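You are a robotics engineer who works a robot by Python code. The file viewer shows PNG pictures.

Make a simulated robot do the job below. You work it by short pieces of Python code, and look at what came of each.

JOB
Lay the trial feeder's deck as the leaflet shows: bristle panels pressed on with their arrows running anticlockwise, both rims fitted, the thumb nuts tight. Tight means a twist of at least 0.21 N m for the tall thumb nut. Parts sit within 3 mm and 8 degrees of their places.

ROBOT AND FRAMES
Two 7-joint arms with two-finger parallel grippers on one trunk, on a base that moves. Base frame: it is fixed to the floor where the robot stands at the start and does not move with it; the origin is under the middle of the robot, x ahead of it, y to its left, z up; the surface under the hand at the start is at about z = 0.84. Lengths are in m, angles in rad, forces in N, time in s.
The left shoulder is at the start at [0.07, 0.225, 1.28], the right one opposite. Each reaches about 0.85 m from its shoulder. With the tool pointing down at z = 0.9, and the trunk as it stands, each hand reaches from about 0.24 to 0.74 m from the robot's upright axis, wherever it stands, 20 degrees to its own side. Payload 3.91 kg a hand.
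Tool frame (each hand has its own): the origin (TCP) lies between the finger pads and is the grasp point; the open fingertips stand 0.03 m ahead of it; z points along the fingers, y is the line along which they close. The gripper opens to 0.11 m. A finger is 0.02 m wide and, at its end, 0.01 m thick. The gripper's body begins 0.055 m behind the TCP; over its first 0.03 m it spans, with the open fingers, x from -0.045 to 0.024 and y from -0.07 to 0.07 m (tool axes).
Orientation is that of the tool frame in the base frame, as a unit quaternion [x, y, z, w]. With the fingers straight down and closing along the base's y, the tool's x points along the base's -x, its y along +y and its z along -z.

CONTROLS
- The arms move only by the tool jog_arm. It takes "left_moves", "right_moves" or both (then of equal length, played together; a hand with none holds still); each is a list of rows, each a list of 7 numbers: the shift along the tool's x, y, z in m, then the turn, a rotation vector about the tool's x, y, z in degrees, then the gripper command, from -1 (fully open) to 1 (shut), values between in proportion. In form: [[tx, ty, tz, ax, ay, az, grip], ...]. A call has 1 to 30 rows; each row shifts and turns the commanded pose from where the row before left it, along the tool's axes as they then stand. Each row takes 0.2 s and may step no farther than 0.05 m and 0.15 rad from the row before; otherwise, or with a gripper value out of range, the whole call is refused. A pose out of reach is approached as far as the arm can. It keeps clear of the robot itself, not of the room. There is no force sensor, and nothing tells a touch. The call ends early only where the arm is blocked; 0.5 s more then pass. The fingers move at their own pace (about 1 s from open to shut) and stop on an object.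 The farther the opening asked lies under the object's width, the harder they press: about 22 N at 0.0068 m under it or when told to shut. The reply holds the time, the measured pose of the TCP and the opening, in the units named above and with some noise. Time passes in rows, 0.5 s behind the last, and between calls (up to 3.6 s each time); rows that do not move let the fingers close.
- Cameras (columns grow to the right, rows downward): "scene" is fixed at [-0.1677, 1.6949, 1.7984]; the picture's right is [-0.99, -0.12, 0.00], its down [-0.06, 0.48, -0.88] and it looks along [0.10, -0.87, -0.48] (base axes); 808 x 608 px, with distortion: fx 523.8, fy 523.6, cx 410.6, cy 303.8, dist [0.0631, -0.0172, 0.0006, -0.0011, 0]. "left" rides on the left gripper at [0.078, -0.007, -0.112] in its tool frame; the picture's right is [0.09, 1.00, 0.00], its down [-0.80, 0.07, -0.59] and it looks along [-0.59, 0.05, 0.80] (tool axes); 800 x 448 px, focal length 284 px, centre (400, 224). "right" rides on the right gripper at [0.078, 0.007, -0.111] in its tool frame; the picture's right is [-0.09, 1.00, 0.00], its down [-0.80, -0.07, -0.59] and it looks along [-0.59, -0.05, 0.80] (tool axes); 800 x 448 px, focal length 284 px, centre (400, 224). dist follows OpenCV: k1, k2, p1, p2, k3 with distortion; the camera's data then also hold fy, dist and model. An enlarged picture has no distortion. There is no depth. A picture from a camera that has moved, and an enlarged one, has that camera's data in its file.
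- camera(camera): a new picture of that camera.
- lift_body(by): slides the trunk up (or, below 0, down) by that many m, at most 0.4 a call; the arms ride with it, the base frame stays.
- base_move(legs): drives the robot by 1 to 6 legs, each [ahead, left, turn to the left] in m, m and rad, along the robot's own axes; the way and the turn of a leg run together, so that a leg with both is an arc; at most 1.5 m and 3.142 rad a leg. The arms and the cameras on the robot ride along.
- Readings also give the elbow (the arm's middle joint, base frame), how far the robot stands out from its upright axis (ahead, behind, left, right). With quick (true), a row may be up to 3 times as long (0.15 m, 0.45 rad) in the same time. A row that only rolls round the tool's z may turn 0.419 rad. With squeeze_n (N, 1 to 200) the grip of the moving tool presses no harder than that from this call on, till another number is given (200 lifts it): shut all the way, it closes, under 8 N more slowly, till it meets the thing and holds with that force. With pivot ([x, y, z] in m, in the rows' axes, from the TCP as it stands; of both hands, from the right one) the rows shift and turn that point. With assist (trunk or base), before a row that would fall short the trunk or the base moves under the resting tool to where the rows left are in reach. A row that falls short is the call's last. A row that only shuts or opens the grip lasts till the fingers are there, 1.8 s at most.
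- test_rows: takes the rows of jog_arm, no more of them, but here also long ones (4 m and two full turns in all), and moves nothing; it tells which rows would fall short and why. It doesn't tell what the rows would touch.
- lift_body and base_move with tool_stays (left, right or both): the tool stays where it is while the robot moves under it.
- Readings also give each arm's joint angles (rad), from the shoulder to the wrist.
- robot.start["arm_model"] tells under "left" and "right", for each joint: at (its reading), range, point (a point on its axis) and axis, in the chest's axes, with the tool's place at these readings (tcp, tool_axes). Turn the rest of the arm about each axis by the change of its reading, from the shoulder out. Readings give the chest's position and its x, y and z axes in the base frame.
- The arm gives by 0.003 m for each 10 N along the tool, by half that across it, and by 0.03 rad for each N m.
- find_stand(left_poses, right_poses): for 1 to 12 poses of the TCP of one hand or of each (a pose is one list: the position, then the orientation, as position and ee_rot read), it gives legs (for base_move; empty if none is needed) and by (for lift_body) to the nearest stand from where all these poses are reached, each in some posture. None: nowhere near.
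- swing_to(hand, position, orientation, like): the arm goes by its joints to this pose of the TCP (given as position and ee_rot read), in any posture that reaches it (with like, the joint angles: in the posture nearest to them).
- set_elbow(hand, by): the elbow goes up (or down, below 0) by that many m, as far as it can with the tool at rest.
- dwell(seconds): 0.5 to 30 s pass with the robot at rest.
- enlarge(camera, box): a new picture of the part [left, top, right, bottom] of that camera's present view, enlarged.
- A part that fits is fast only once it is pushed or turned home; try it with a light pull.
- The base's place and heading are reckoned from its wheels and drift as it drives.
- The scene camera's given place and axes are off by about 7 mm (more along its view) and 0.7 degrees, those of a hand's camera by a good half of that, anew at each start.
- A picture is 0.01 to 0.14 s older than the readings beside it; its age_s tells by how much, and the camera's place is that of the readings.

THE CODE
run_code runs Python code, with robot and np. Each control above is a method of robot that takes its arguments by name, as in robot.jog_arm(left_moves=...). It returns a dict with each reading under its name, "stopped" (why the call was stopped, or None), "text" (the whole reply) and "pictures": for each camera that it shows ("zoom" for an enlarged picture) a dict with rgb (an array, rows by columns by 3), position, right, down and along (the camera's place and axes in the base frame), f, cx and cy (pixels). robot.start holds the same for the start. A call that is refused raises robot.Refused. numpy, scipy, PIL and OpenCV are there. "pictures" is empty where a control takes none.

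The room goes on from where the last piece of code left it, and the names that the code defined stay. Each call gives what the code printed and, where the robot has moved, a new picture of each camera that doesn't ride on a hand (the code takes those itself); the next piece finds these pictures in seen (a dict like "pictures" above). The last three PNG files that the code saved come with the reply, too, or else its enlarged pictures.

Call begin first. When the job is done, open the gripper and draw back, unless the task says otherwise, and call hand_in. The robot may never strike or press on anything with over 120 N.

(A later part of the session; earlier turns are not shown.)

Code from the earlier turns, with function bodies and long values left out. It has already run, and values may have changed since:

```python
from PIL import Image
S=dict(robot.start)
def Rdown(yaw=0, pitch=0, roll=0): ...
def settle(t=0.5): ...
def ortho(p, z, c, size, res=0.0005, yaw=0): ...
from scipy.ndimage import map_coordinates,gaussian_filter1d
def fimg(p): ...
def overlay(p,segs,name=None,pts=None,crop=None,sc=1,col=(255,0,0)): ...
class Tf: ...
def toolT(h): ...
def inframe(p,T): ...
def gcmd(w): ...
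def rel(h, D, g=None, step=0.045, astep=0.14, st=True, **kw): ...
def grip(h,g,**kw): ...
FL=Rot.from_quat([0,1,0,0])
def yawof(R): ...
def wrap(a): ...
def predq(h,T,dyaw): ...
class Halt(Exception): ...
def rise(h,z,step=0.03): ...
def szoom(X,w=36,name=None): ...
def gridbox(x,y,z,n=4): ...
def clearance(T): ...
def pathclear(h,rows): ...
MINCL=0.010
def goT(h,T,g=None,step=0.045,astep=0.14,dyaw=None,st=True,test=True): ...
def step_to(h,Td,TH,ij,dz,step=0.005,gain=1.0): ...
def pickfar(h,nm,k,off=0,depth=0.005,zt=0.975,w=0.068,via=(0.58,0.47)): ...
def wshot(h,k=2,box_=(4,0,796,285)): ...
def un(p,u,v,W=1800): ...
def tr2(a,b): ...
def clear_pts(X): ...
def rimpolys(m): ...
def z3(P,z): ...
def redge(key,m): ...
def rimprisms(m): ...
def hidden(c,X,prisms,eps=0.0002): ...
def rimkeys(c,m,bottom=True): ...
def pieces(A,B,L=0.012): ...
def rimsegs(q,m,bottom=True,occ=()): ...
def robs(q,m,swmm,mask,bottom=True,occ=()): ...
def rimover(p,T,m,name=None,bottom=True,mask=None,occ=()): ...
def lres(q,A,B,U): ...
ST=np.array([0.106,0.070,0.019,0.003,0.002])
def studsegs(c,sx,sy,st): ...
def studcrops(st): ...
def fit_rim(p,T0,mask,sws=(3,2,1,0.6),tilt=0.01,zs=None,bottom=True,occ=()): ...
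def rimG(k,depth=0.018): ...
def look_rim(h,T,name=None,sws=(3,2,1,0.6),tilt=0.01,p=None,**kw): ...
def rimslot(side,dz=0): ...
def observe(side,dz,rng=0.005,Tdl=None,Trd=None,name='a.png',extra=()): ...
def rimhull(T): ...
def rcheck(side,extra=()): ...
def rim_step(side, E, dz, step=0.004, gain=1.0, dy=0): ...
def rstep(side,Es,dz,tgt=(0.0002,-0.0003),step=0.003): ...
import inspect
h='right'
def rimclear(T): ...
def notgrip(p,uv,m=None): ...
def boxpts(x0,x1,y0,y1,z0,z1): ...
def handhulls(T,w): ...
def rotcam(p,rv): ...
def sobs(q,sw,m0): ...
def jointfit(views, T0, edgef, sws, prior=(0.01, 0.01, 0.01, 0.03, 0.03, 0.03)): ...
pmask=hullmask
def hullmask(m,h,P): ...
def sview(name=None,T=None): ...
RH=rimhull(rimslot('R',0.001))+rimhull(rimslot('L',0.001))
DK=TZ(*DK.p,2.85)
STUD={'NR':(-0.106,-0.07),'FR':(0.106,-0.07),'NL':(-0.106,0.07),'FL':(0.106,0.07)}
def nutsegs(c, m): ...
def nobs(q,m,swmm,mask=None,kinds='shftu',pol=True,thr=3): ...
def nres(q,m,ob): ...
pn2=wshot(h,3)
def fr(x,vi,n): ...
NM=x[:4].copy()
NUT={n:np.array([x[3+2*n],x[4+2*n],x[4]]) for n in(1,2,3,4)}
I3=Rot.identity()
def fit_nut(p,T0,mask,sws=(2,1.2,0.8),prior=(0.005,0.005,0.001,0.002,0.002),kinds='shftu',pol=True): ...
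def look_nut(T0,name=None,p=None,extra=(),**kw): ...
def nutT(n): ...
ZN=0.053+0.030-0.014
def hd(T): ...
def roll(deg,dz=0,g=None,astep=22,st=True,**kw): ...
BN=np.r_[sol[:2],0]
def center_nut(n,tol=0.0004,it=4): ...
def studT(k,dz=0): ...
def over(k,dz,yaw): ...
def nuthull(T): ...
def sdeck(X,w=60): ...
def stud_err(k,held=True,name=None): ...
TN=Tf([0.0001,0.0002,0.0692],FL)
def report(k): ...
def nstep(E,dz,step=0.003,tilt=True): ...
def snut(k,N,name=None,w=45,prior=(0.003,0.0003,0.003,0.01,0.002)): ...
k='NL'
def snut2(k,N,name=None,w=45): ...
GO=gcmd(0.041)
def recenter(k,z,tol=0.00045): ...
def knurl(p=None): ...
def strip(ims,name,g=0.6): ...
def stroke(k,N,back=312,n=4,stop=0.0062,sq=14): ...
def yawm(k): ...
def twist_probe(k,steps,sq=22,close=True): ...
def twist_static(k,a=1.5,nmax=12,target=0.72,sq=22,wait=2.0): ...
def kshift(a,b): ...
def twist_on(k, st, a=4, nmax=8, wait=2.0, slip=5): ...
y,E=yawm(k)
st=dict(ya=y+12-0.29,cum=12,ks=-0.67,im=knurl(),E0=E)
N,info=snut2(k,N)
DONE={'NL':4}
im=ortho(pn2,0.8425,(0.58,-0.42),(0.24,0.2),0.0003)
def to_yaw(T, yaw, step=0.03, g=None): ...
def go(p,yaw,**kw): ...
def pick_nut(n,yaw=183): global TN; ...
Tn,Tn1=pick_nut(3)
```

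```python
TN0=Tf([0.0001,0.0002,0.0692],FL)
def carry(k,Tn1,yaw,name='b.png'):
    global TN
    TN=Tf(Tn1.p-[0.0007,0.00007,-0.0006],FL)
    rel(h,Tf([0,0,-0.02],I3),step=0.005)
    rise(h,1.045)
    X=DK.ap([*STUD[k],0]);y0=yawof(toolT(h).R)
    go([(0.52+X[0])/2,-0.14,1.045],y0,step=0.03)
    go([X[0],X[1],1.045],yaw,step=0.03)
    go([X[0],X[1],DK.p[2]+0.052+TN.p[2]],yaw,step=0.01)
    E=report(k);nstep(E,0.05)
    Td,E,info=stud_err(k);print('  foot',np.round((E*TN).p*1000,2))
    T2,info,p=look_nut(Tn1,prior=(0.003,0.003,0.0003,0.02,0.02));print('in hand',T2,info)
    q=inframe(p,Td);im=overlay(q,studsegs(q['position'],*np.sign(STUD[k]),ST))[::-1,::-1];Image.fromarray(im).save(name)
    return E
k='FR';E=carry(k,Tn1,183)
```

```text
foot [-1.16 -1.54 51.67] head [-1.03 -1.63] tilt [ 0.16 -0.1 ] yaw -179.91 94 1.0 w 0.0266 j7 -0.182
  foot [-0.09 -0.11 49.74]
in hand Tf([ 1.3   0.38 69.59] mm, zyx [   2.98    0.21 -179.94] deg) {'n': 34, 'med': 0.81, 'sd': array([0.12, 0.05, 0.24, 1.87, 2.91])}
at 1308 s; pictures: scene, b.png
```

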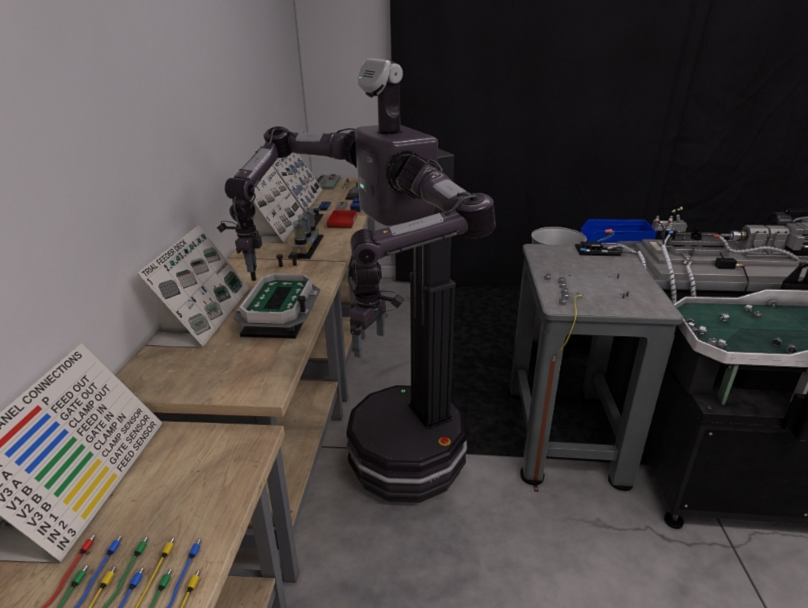

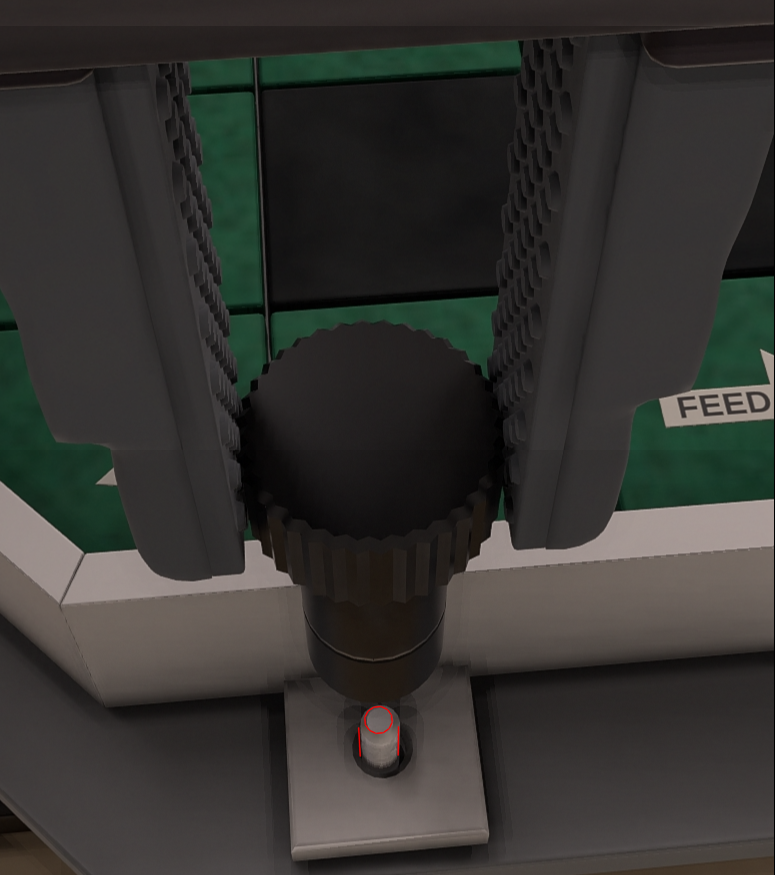

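```python
def insert(k,E):
    nstep(E,0.03,0.005);E=report(k)
    for i in range(4):
        nstep(E,0.022);E=report(k);N_=E*TN
        if np.hypot(*N_.p[:2])<0.00045: break
    else: raise Halt('not centred')
    z0=N_.p[2];cum=0;zs=[z0]
    for d in(0.004,0.003,0.002,0.0015,0.0015,0.0015,0.0015):
        rel(h,Tf([0,0,d],I3),step=0.001);cum+=d
        E=report(k);z=(E*TN).p[2];zs.append(z);lag=z-(z0-cum);print('    commanded',round((z0-cum)*1000,2),'lag',round(lag*1000,2))
        if lag>0.0012: break
    if z>0.0125: raise Halt('stopped high')
    return E,lag
E,lag=insert(k,E)
def first_turn(k):
    tot=np.degrees(2.72-S['right_joint angles'][6]);n=int(np.ceil(tot/80))
    for i in range(n):
        r=roll(tot/n,dz=0.001*tot/n/360);E=report(k)
    return tot
TOT=first_turn(k);print(TOT)
Tn2,info,p=look_nut(Tn1,'b.png',prior=(0.003,0.003,0.0005,0.02,0.02));print(Tn2,hd(Tn2),info)
szoom(DK.ap([*STUD[k],0.045]),60,'c.png');
```

```text
foot [ 0.49 -0.92 30.68] head [ 0.31 -0.56] tilt [-0.22  0.44] yaw -179.94 72 0.99 w 0.0266 j7 -0.19
  foot [-0.07 -0.31 22.16] head [-0.17 -0.3 ] tilt [-0.13  0.01] yaw -179.94 73 0.99 w 0.0266 j7 -0.197
  foot [-0.36 -0.14 18.54] head [-0.48 -0.12] tilt [-0.15  0.03] yaw -179.93 71 0.99 w 0.0266 j7 -0.199
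    commanded 18.16 lag 0.38
  foot [ 0.31 -0.09 15.42] head [ 0.22 -0.07] tilt [-0.11  0.02] yaw -179.86 74 1.0 w 0.0266 j7 -0.202
    commanded 15.16 lag 0.26
  foot [-0.06  0.23 13.78] head [-0.13  0.24] tilt [-0.09  0.01] yaw -179.87 75 1.0 w 0.0266 j7 -0.202
    commanded 13.16 lag 0.61
  foot [ 0.3  -0.16 11.96] head [ 0.23 -0.18] tilt [-0.08 -0.02] yaw -179.89 77 1.0 w 0.0266 j7 -0.206
    commanded 11.66 lag 0.29
  foot [ 0.24  0.17 10.93] head [0.36 0.08] tilt [ 0.14 -0.12] yaw -179.47 76 1.0 w 0.0266 j7 -0.216
    commanded 10.16 lag 0.77
  foot [ 0.24  0.18 10.95] head [0.37 0.09] tilt [ 0.16 -0.11] yaw -179.45 76 1.0 w 0.0266 j7 -0.218
    commanded 8.66 lag 2.29
  foot [-0.22 -0.12 10.6 ] head [-0.28 -0.6 ] tilt [-0.07 -0.59] yaw 124.45 92 0.96 w 0.0266 j7 0.724
  foot [ 0.2  -0.08 11.31] head [-0.14 -0.22] tilt [-0.42 -0.18] yaw 68.43 157 0.94 w 0.0267 j7 1.655
  foot [ 0.04 -0.02 10.79] head [0.03 0.03] tilt [-0.01  0.06] yaw 11.97 136 1.0 w 0.0267 j7 2.604
168.33500020943586
Tf([ 1.42  0.17 70.23] mm, zyx [   2.98    0.73 -179.79] deg) [ 0.82  0.31 23.24] {'n': 31, 'med': 0.98, 'sd': array([0.18, 0.09, 0.36, 2.66, 4.52])}
at 1324 s; pictures: scene, b.png, c.png
```

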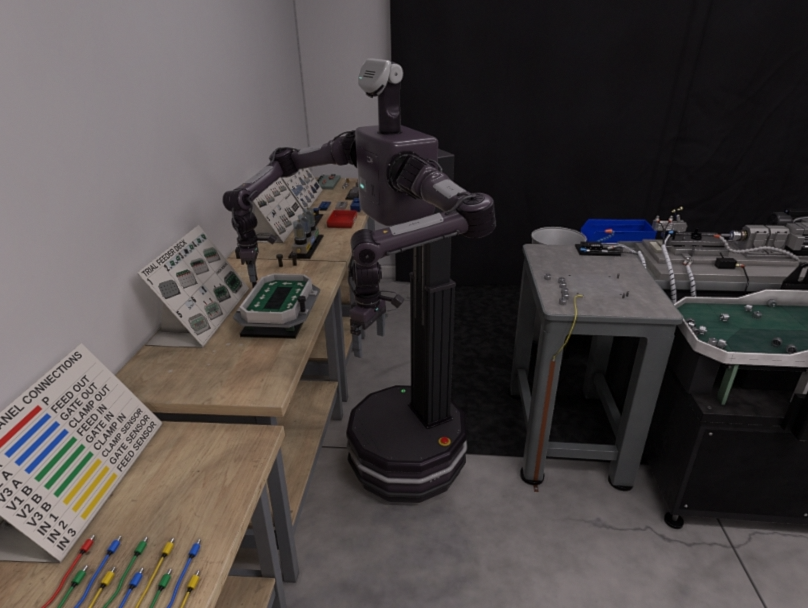

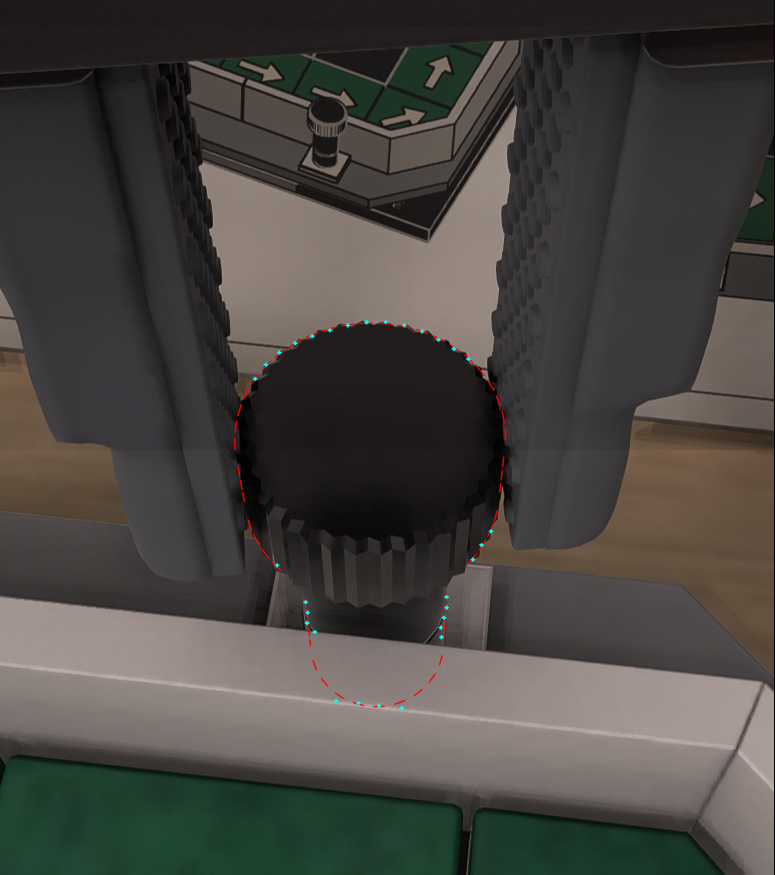

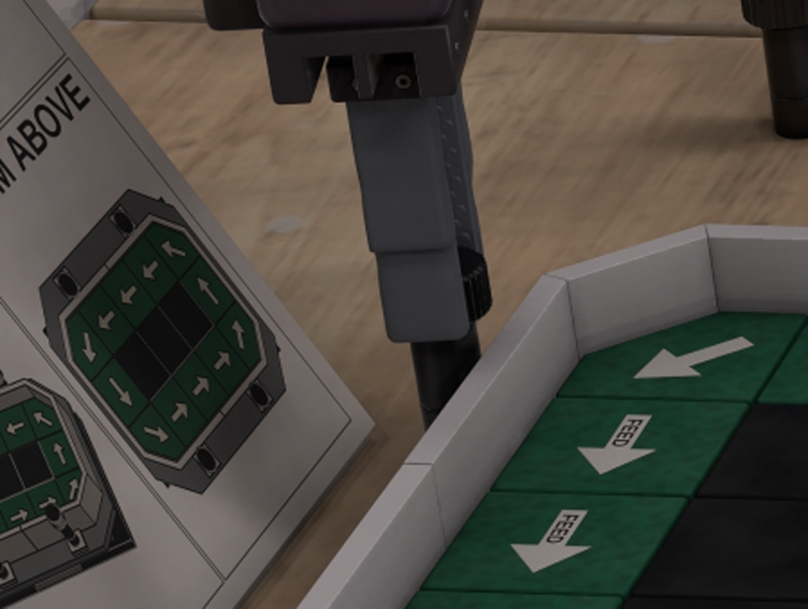

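```python
def shead(k,z,name=None,hand=True):
    q=sdeck([*STUD[k],0.045],45);q=inframe(q,studT(k));fimg(q)
    hl=[studT(k).inv().ap(P) for P in RH] if k[0]=='F' else []
    if hand:
        Tt=studT(k).inv()*DK.inv()*toolT(h);w=S[h+'_gripper_width']
        hl+=[Tt.ap(boxpts(-0.012,0.012,s*(w/2-0.001),s*(w/2+0.013),-0.06,0.031)) for s in(1,-1)]
    m=pmask(q,hl,3)
    T,info=fit_nut(q,Tf([0,0,z],I3),m,sws=(2.5,1.5,1),prior=(0.001,0.00003,0.003,0.0002,0.0002),kinds='thus');ob=info.pop('ob',[])
    if name:
        qq=inframe(q,T);im=overlay(qq,[(A,B) for k_,A,B,_ in nutsegs(qq['position'],NM)],pts=[e for k_,e in ob]);Image.fromarray(im).save(name)
    print('  head of',k,'-> foot',np.round(T.p*1000,2),info['n'],info['med']);return T.p[2]
shead('NL',0.0065,'b.png',hand=False)
rel(h,Tf([0,0,-0.002],I3),step=0.001);grip(h,GO);TN=TN0
roll(-80);z=shead(k,0.0105,'a.png');print(toolT(h))
```

```text
head of NL -> foot [0.08 0.   7.2 ] 49 0.52
  head of FR -> foot [ 0.51  0.   10.45] 36 0.47
Tf([617.5  37.5 977.5] mm, zyx [ -85.22    0.16 -179.83] deg)
at 1328 s; pictures: scene, b.png, a.png
```

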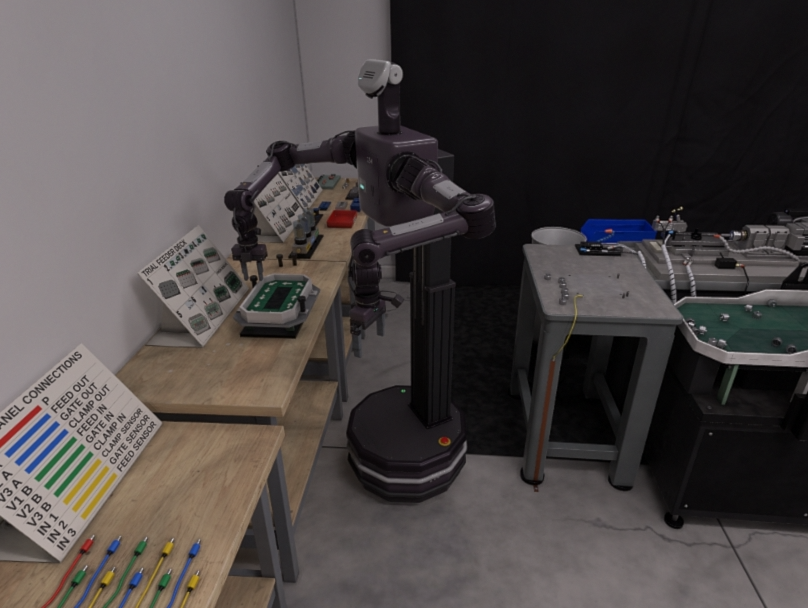

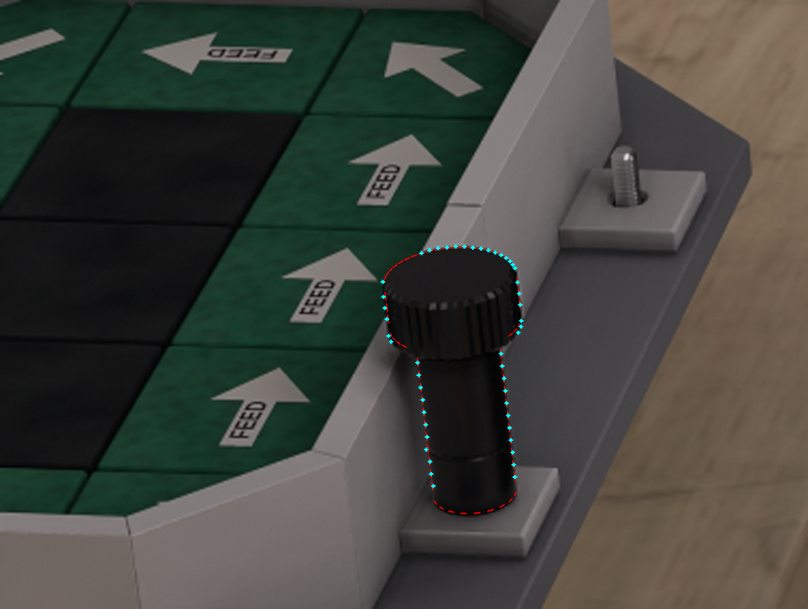

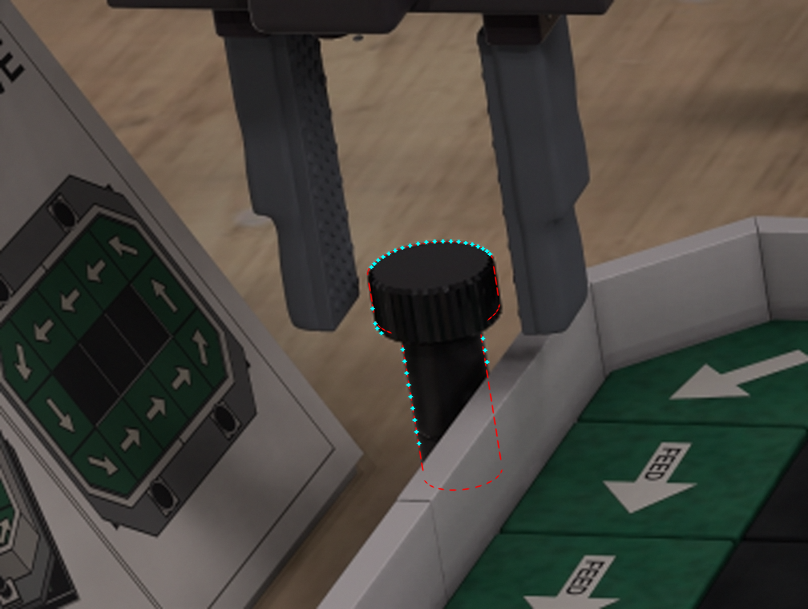

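```python
def j7(): return S['right_joint angles'][6]
def back_to_start(k,z):
    a=np.degrees(j7()+2.62);roll(-a)
    if j7()>-2.45: roll(-np.degrees(j7()+2.6))
    return recenter(k,z)
def look_z(k,z,name='a.png'):
    # roll back (open) to the nearest yaw at which the scene camera looks between the fingers
    y=yawof(toolT(h).R);a=(88-y)%180
    if a<170: roll(-a)
    return shead(k,z,name)
def cycle(k,z,sq=14,deg=308):
    back_to_start(k,z)
    w=grip(h,1.0,squeeze_n=sq);n=4;ws=[w]
    for i in range(n):
        a=deg/n if i<n-1 else min(deg/n,np.degrees(2.8-j7()))
        r=roll(a,dz=0.001*a/360,st=False);ws.append(S[h+'_gripper_width'])
        if r['stopped']: raise Halt(r['stopped'])
    print('  widths',ws,'j7',j7());grip(h,GO)
    z1=look_z(k,z-0.0008);print('advance %.2f mm'%((z-z1)*1000));return z1
for i in range(3):
    z1=cycle(k,z);adv=z-z1;z=z1
    if adv<0.0005: break
```

```text
foot [-0.52 -0.25 10.76] head [-0.61 -0.07] tilt [-0.1   0.22] yaw -45.52 114 1.0 w 0.0412 j7 -2.466
  foot [-0.72 -0.29 10.68] head [-0.8 -0.1] tilt [-0.09  0.23] yaw -45.54 114 1.0 w 0.0412 j7 -2.466
  foot [ 0.38 -0.54 10.62] head [ 0.3  -0.34] tilt [-0.1   0.24] yaw -45.54 111 1.0 w 0.0412 j7 -2.468
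  widths [0.0268, 0.0268, 0.0268, 0.0268, 0.0268] j7 2.691
  head of FR -> foot [0.52 0.   9.62] 28 0.3
advance 0.83 mm
  foot [ 0.48 -0.06  8.47] head [ 0.51 -0.04] tilt [0.03 0.02] yaw -46.4 112 1.0 w 0.0406 j7 -2.459
  foot [-0.04  0.38 10.01] head [-0.02  0.39] tilt [0.02 0.01] yaw -46.41 115 1.0 w 0.0406 j7 -2.457
  widths [0.0264, 0.0264, 0.0264, 0.0264, 0.0264] j7 2.716
  head of FR -> foot [0.5  0.   8.79] 29 0.36
advance 0.83 mm
  foot [0.21 0.08 8.44] head [0.23 0.25] tilt [0.03 0.21] yaw -37.33 101 0.99 w 0.0412 j7 -2.59
  widths [0.0268, 0.0268, 0.0268, 0.0268, 0.0268] j7 2.559
  head of FR -> foot [0.5  0.   7.92] 28 0.26
advance 0.86 mm
at 1371 s; pictures: scene, a.png
```

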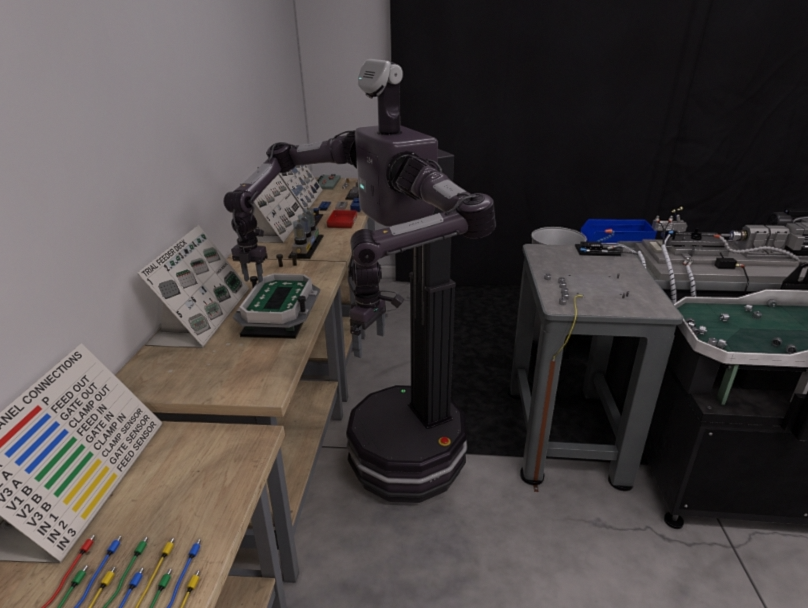

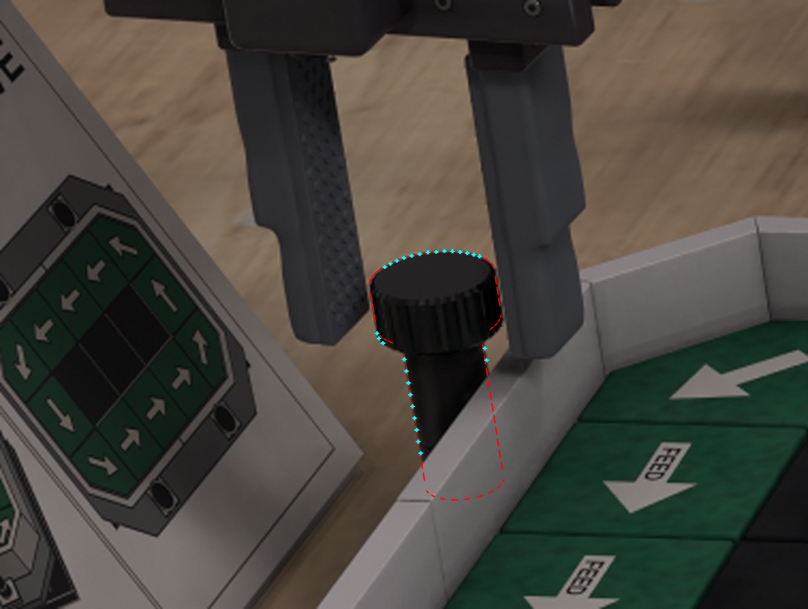

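```python
def kabs(a,b):
    def prof(i):
        g=np.log(i[70:120].astype(np.float32).mean((0,2))+3);return np.abs(gaussian_filter1d(g,1.5,order=1))**0.5
    A=prof(a)[90:390];B=prof(b);A=A-A.mean()
    c=np.array([A@(B[90+s:390+s]-B[90+s:390+s].mean()) for s in range(-11,12)]);j=1+np.argmax(c[1:-1])
    return (j-11+0.5*(c[j-1]-c[j+1])/(c[j-1]-2*c[j]+c[j+1]))*0.25
def to_seat(k,z,sq=14,a=22):
    back_to_start(k,z);w0=grip(h,1.0,squeeze_n=sq);ims=[knurl()];y0=yawof(toolT(h).R);cum=0;hit=0
    while j7()<2.42:
        r=roll(a,dz=0.001*a/360,st=False);cum+=a;ims.append(knurl());s1=kabs(ims[-2],ims[-1]);w=S[h+'_gripper_width']
        lag=wrap(yawof(toolT(h).R)-y0+cum)
        print('  turned',cum,'knurl',round(s1,2),'w',w,'lag',round(lag,2),'j7',round(j7(),2))
        if abs(s1)>1.0 or abs(w-w0)>0.00025: hit+=1
        if hit>=2: break
    strip(ims[-9:],'b.png');grip(h,GO);return hit,cum
hit,cum=to_seat(k,z)
z1=look_z(k,z-0.0006);print(hit,cum,(z-z1)*1000);z=z1
```

```text
foot [-0.01  0.05  6.9 ] head [-0.05  0.1 ] tilt [-0.04  0.06] yaw -46.07 111 1.0 w 0.0413 j7 -2.45
  foot [-0.05  0.1   6.77] head [-0.07  0.15] tilt [-0.03  0.07] yaw -46.11 111 1.0 w 0.0413 j7 -2.45
  foot [ 0.15 -0.09  8.72] head [ 0.12 -0.02] tilt [-0.03  0.08] yaw -46.11 113 1.0 w 0.0413 j7 -2.45
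  turned 22 knurl -0.03 w 0.0268 lag -0.49 j7 -2.09
  turned 44 knurl -0.06 w 0.0268 lag -0.23 j7 -1.74
  turned 66 knurl 0.08 w 0.0268 lag -0.45 j7 -1.38
  turned 88 knurl -0.05 w 0.0268 lag -0.15 j7 -1.02
  turned 110 knurl -0.04 w 0.0268 lag -0.11 j7 -0.66
  turned 132 knurl -0.02 w 0.0268 lag 0.11 j7 -0.29
  turned 154 knurl 0.04 w 0.0268 lag -0.18 j7 0.07
  turned 176 knurl 0.03 w 0.0268 lag -0.19 j7 0.45
  turned 198 knurl 0.0 w 0.0268 lag -0.26 j7 0.82
  turned 220 knurl 0.06 w 0.0268 lag -0.25 j7 1.19
  turned 242 knurl 0.05 w 0.0268 lag -0.51 j7 1.57
  turned 264 knurl -0.02 w 0.0268 lag -0.21 j7 1.96
  turned 286 knurl 0.03 w 0.0268 lag -0.33 j7 2.33
  turned 308 knurl -0.04 w 0.0268 lag 0.12 j7 2.69
  head of FR -> foot [0.54 0.   7.09] 27 0.28
0 308 0.8304161389529451
at 1389 s; pictures: scene, b.png, a.png
```

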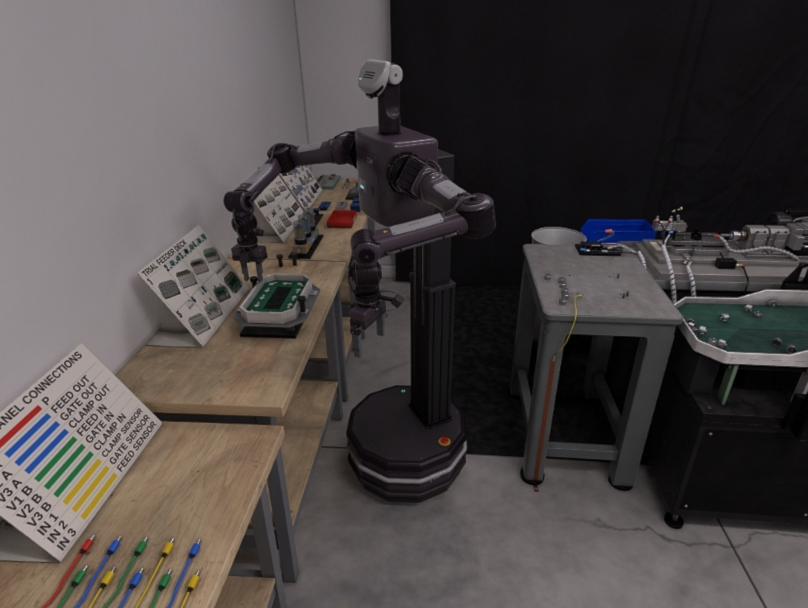

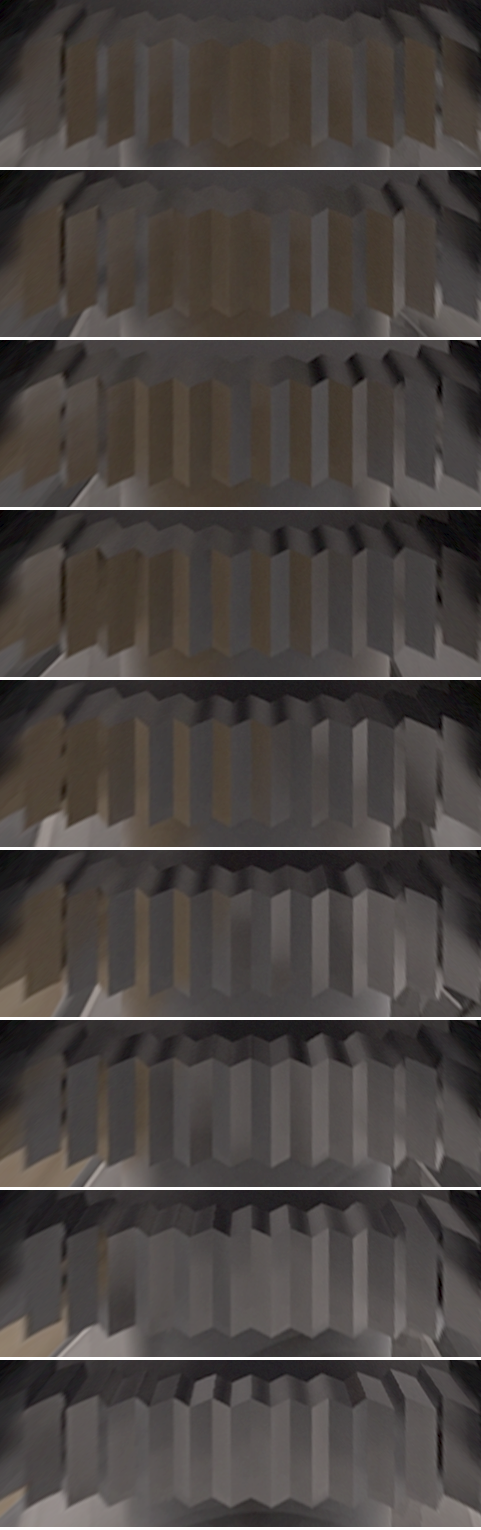

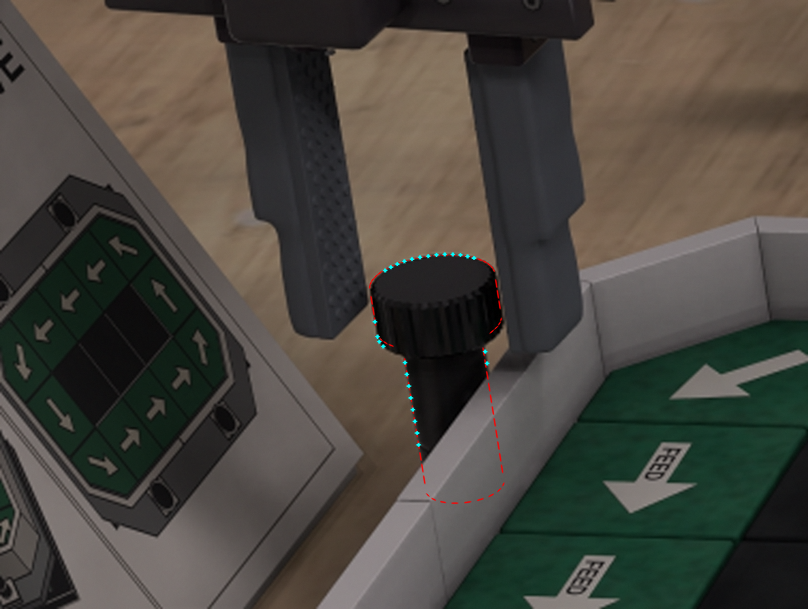

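```python
hit,cum=to_seat(k,z)
print(hit,cum,toolT(h))
```

```text
foot [ 0.27 -0.52  7.24] head [ 0.27 -0.21] tilt [0.01 0.38] yaw -36.97 101 0.99 w 0.041 j7 -2.583
  turned 22 knurl -0.19 w 0.0266 lag 0.03 j7 -2.23
  turned 44 knurl -1.43 w 0.0264 lag 0.1 j7 -1.88
  turned 66 knurl -0.6 w 0.0264 lag 0.26 j7 -1.53
  turned 88 knurl -0.96 w 0.0263 lag -0.02 j7 -1.16
2 88 Tf([617.2  40.  975.2] mm, zyx [ 57.9    0.16 179.96] deg)
at 1400 s; pictures: scene, b.png
```

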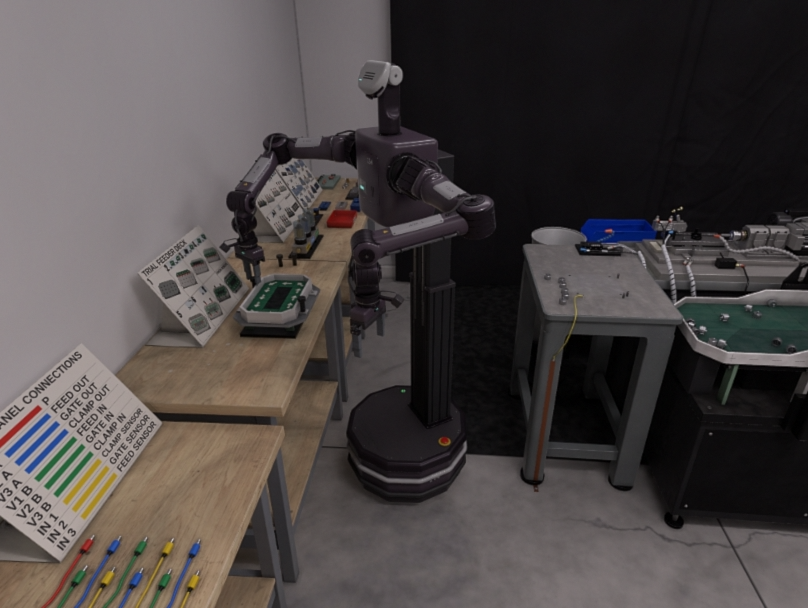

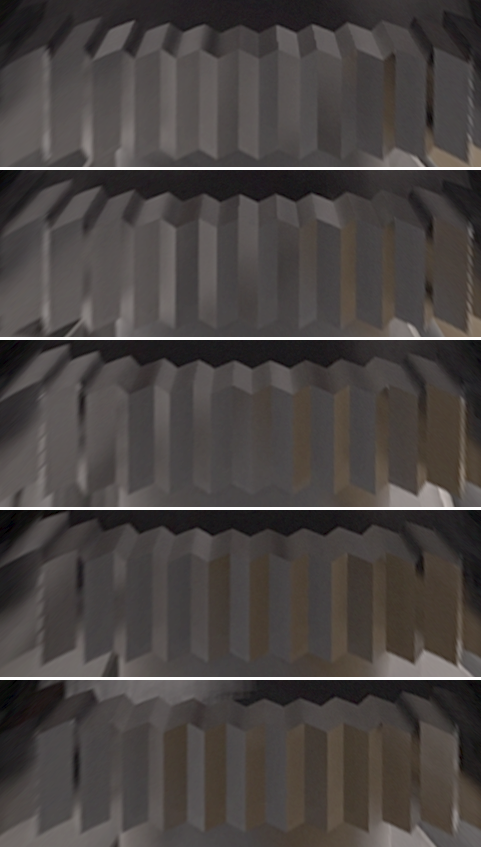

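```python
def finish(k,z=0.007,a=4,nmax=22,slip=7):
    if j7()>1.0: roll(-np.degrees(j7()-0.5))
    recenter(k,z);roll(3);roll(a,st=False);ya,_=yawm(k)
    w=grip(h,1.0,squeeze_n=22);y0,E0=yawm(k);print('grip',w,'yaw moved',round(y0-ya,2));ims=[knurl()];cum=0;ks=0;out=[]
    for i in range(nmax):
        roll(a,st=False);cum+=a;y,E=yawm(k);ims.append(knurl());ks+=kshift(ims[-2],ims[-1])
        lag=wrap(y-ya+cum);sh=(E*TN).ap([0,0,0.047])-(E0*TN).ap([0,0,0.047]);out.append((cum,lag,ks))
        print('cmd %.0f lag %.2f (%.2f Nm) knurl in hand %.2f nut %.1f | shift'%(cum,lag,np.radians(lag)/0.03,ks,cum-lag+ks),np.round(sh*1000,2),S[h+'_gripper_width'])
        if ks<-slip or j7()>2.85: break
    strip(ims[-8:],'b.png');grip(h,GO);return out
FIN={}
FIN[k]=finish(k)
```

```text
foot [-0.02  0.62  7.51] head [-0.05  0.68] tilt [-0.04  0.07] yaw -124.92 132 0.99 w 0.0414 j7 -1.161
  foot [-0.29 -0.12  6.89] head [-0.31 -0.05] tilt [-0.03  0.08] yaw -124.94 123 0.99 w 0.0414 j7 -1.161
grip 0.0264 yaw moved 0.03
cmd 4 lag 0.45 (0.26 Nm) knurl in hand -0.03 nut 3.5 | shift [-0.01  0.03 -0.01] 0.0264
cmd 8 lag 0.30 (0.18 Nm) knurl in hand -0.04 nut 7.7 | shift [-0.02  0.09  0.03] 0.0264
cmd 12 lag 0.32 (0.19 Nm) knurl in hand -0.08 nut 11.6 | shift [-0.05  0.13  0.06] 0.0264
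cmd 16 lag 0.47 (0.27 Nm) knurl in hand -0.07 nut 15.5 | shift [-0.06  0.18  0.06] 0.0264
cmd 20 lag 0.48 (0.28 Nm) knurl in hand -0.06 nut 19.5 | shift [0.01 0.28 0.1 ] 0.0264
cmd 24 lag 0.35 (0.20 Nm) knurl in hand -0.05 nut 23.6 | shift [-0.36  0.36 -0.4 ] 0.0264
cmd 28 lag 0.23 (0.14 Nm) knurl in hand -0.09 nut 27.7 | shift [-0.44  0.4  -0.46] 0.0264
cmd 32 lag 0.54 (0.31 Nm) knurl in hand -0.09 nut 31.4 | shift [-0.27  0.46 -0.32] 0.0264
cmd 36 lag 0.54 (0.31 Nm) knurl in hand -0.09 nut 35.4 | shift [-0.1   0.46 -0.06] 0.0264
cmd 40 lag 0.38 (0.22 Nm) knurl in hand -0.09 nut 39.5 | shift [-0.33  0.58 -0.45] 0.0264
cmd 44 lag 0.45 (0.26 Nm) knurl in hand -0.10 nut 43.4 | shift [-0.19  0.59 -0.54] 0.0264
cmd 48 lag 0.54 (0.31 Nm) knurl in hand -0.09 nut 47.4 | shift [-0.12  0.52 -0.63] 0.0264
cmd 52 lag 0.94 (0.55 Nm) knurl in hand -0.10 nut 51.0 | shift [-0.12  0.49 -0.71] 0.0264
cmd 56 lag 0.58 (0.34 Nm) knurl in hand -0.08 nut 55.3 | shift [-0.13  0.48 -0.79] 0.0264
cmd 60 lag 1.16 (0.67 Nm) knurl in hand -0.08 nut 58.8 | shift [-0.06  0.55 -0.77] 0.0264
cmd 64 lag 0.69 (0.40 Nm) knurl in hand -0.10 nut 63.2 | shift [-0.17  0.61 -0.68] 0.0264
cmd 68 lag 1.05 (0.61 Nm) knurl in hand -0.08 nut 66.9 | shift [-0.36  0.62 -0.65] 0.0264
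cmd 72 lag 0.73 (0.43 Nm) knurl in hand -0.09 nut 71.2 | shift [-0.17  0.67 -0.52] 0.0264
cmd 76 lag 1.09 (0.64 Nm) knurl in hand -0.11 nut 74.8 | shift [-0.14  0.71 -0.41] 0.0264
cmd 80 lag 0.91 (0.53 Nm) knurl in hand -0.13 nut 79.0 | shift [-0.15  0.69 -0.48] 0.0264
cmd 84 lag 0.85 (0.49 Nm) knurl in hand -0.17 nut 83.0 | shift [-0.05  0.53 -0.12] 0.0264
cmd 88 lag 0.88 (0.51 Nm) knurl in hand -0.20 nut 86.9 | shift [-0.05  0.58 -0.07] 0.0264
at 1417 s; pictures: scene, b.png
```

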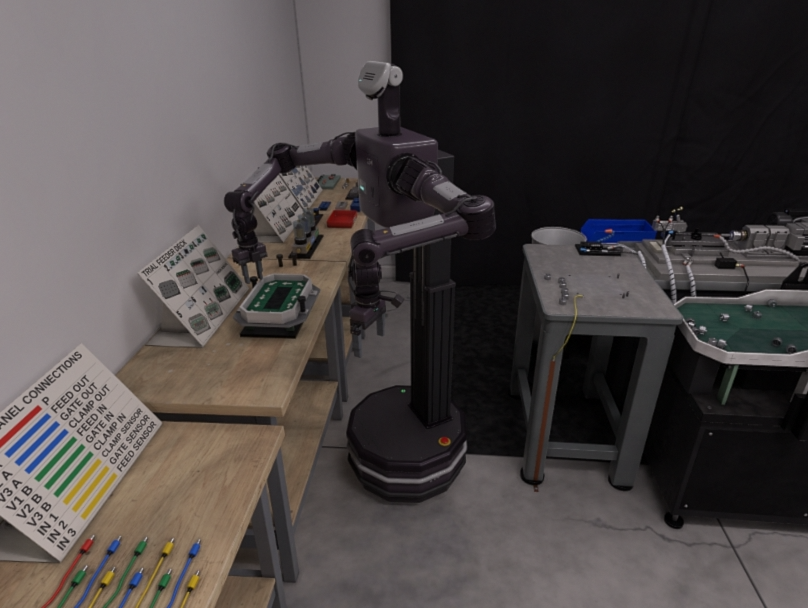

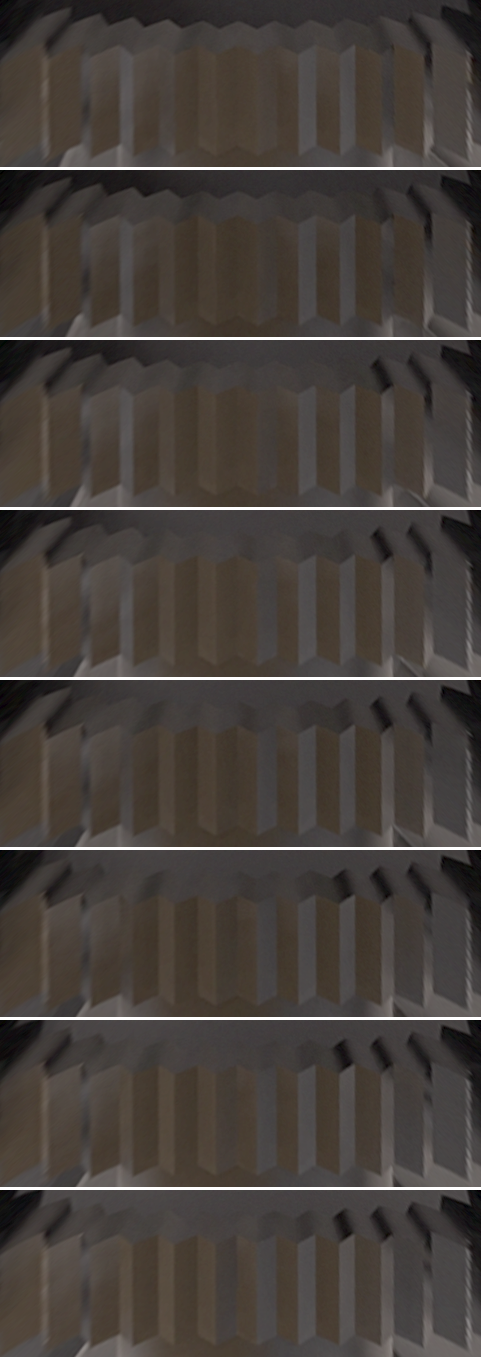

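```python
FIN[k]+=finish(k,nmax=8,slip=5)
z=look_z(k,0.0068)
```

```text
foot [ 0.33 -1.28  6.36] head [ 0.39 -1.42] tilt [ 0.07 -0.17] yaw 140.29 65 0.94 w 0.0412 j7 0.408
  foot [0.44 0.4  7.4 ] head [0.46 0.25] tilt [ 0.03 -0.19] yaw 140.29 64 0.95 w 0.0412 j7 0.41
  foot [0.38 0.36 7.29] head [0.42 0.2 ] tilt [ 0.05 -0.19] yaw 140.3 65 0.94 w 0.0412 j7 0.41
grip 0.0269 yaw moved 0.0
cmd 4 lag 0.67 (0.39 Nm) knurl in hand -0.25 nut 3.1 | shift [-0.07  0.03 -0.03] 0.0269
cmd 8 lag 0.73 (0.42 Nm) knurl in hand -3.36 nut 3.9 | shift [-0.47  0.55  0.01] 0.0269
cmd 12 lag 0.40 (0.23 Nm) knurl in hand -6.56 nut 5.0 | shift [-0.61  0.76 -0.08] 0.0268
  head of FR -> foot [0.55 0.   6.78] 28 0.24
at 1429 s; pictures: scene, b.png, a.png
```

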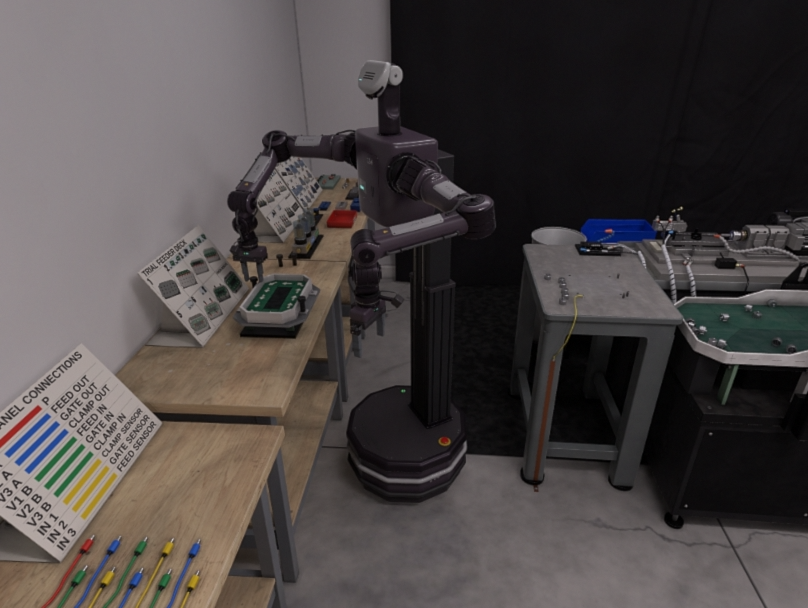

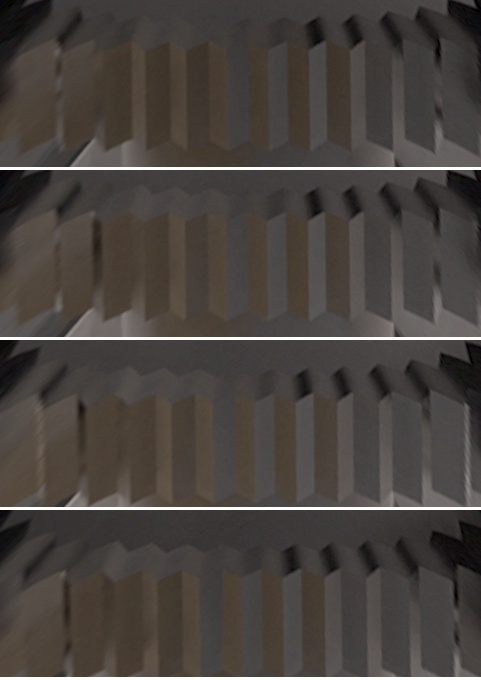

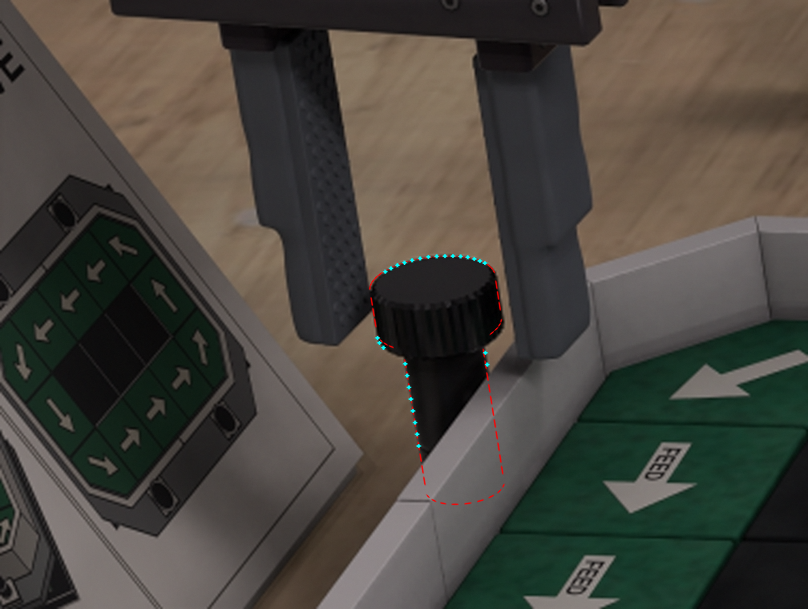

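```python
DONE['FR']=3
rel(h,Tf([0,0,-0.04],I3),step=0.01)
Tn,Tn1=pick_nut(2)
szoom(NUT[2]+[0,0,0.08],110,'b.png');
```

```text
Tf([  0.8   -2.32 103.09] mm, zyx [   3.32    0.02 -179.88] deg) {'n': 50, 'med': 0.69, 'sd': array([0.1 , 0.07, 0.25, 1.63, 1.51])}
  off [ 0.97  0.42 -0.02] 52 0.87
  off [0.93 0.46 0.09] 52 0.79
  off [-0.05 -0.28  0.46] 53 0.59
width 0.0266
Tf([ 0.75  0.06 69.52] mm, zyx [   3.32    0.15 -179.91] deg) [ 0.62  0.13 22.52] {'n': 35, 'med': 0.66, 'sd': array([0.1 , 0.06, 0.22, 1.81, 2.19])}
at 1444 s; pictures: scene, a.png, b.png
```

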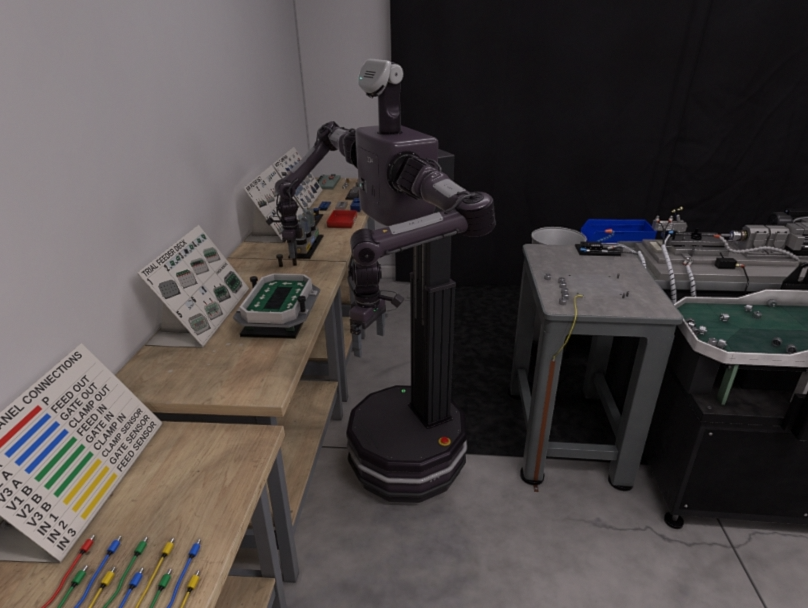

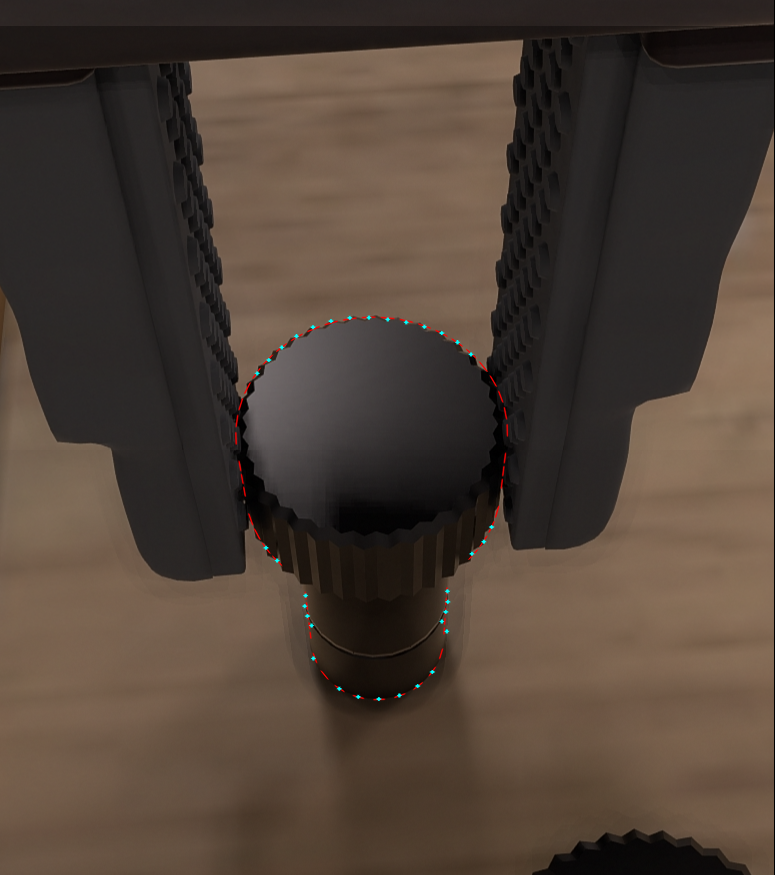

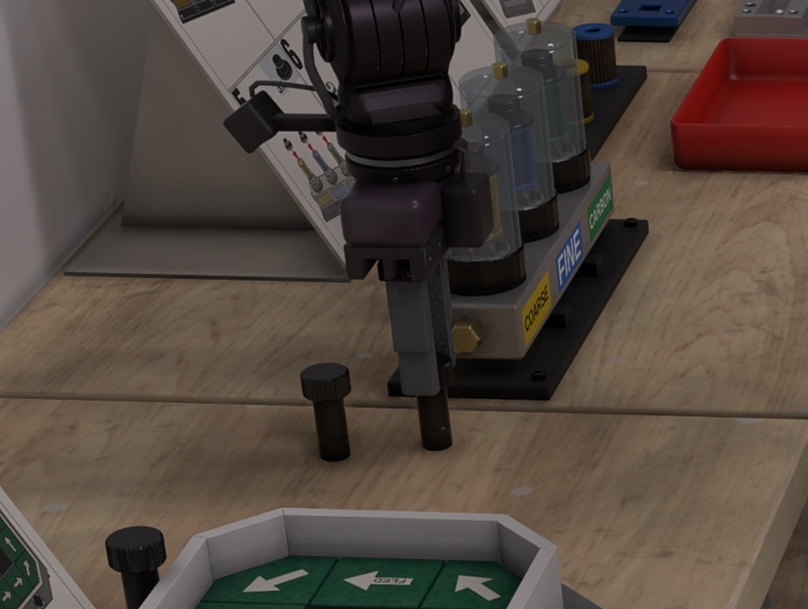

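```python
k='FL';E=carry(k,Tn1,183);print(toolT(h),np.round(S['right_joint angles'],2))
```

```text
foot [-0.59 -2.02 52.07] head [-0.46 -2.24] tilt [ 0.16 -0.27] yaw -179.43 93 1.0 w 0.0266 j7 -0.129
  foot [ 0.09 -0.04 50.27]
in hand Tf([ 0.87  0.13 69.56] mm, zyx [   3.32    0.3  -179.97] deg) {'n': 35, 'med': 0.8, 'sd': array([0.12, 0.05, 0.2 , 1.63, 2.96])}
Tf([ 611.8  176.9 1019.2] mm, zyx [   3.44   -0.01 -179.77] deg) [ 1.61  0.3  -1.98  1.16 -1.2   0.19 -0.13]
at 1457 s; pictures: scene, b.png
```

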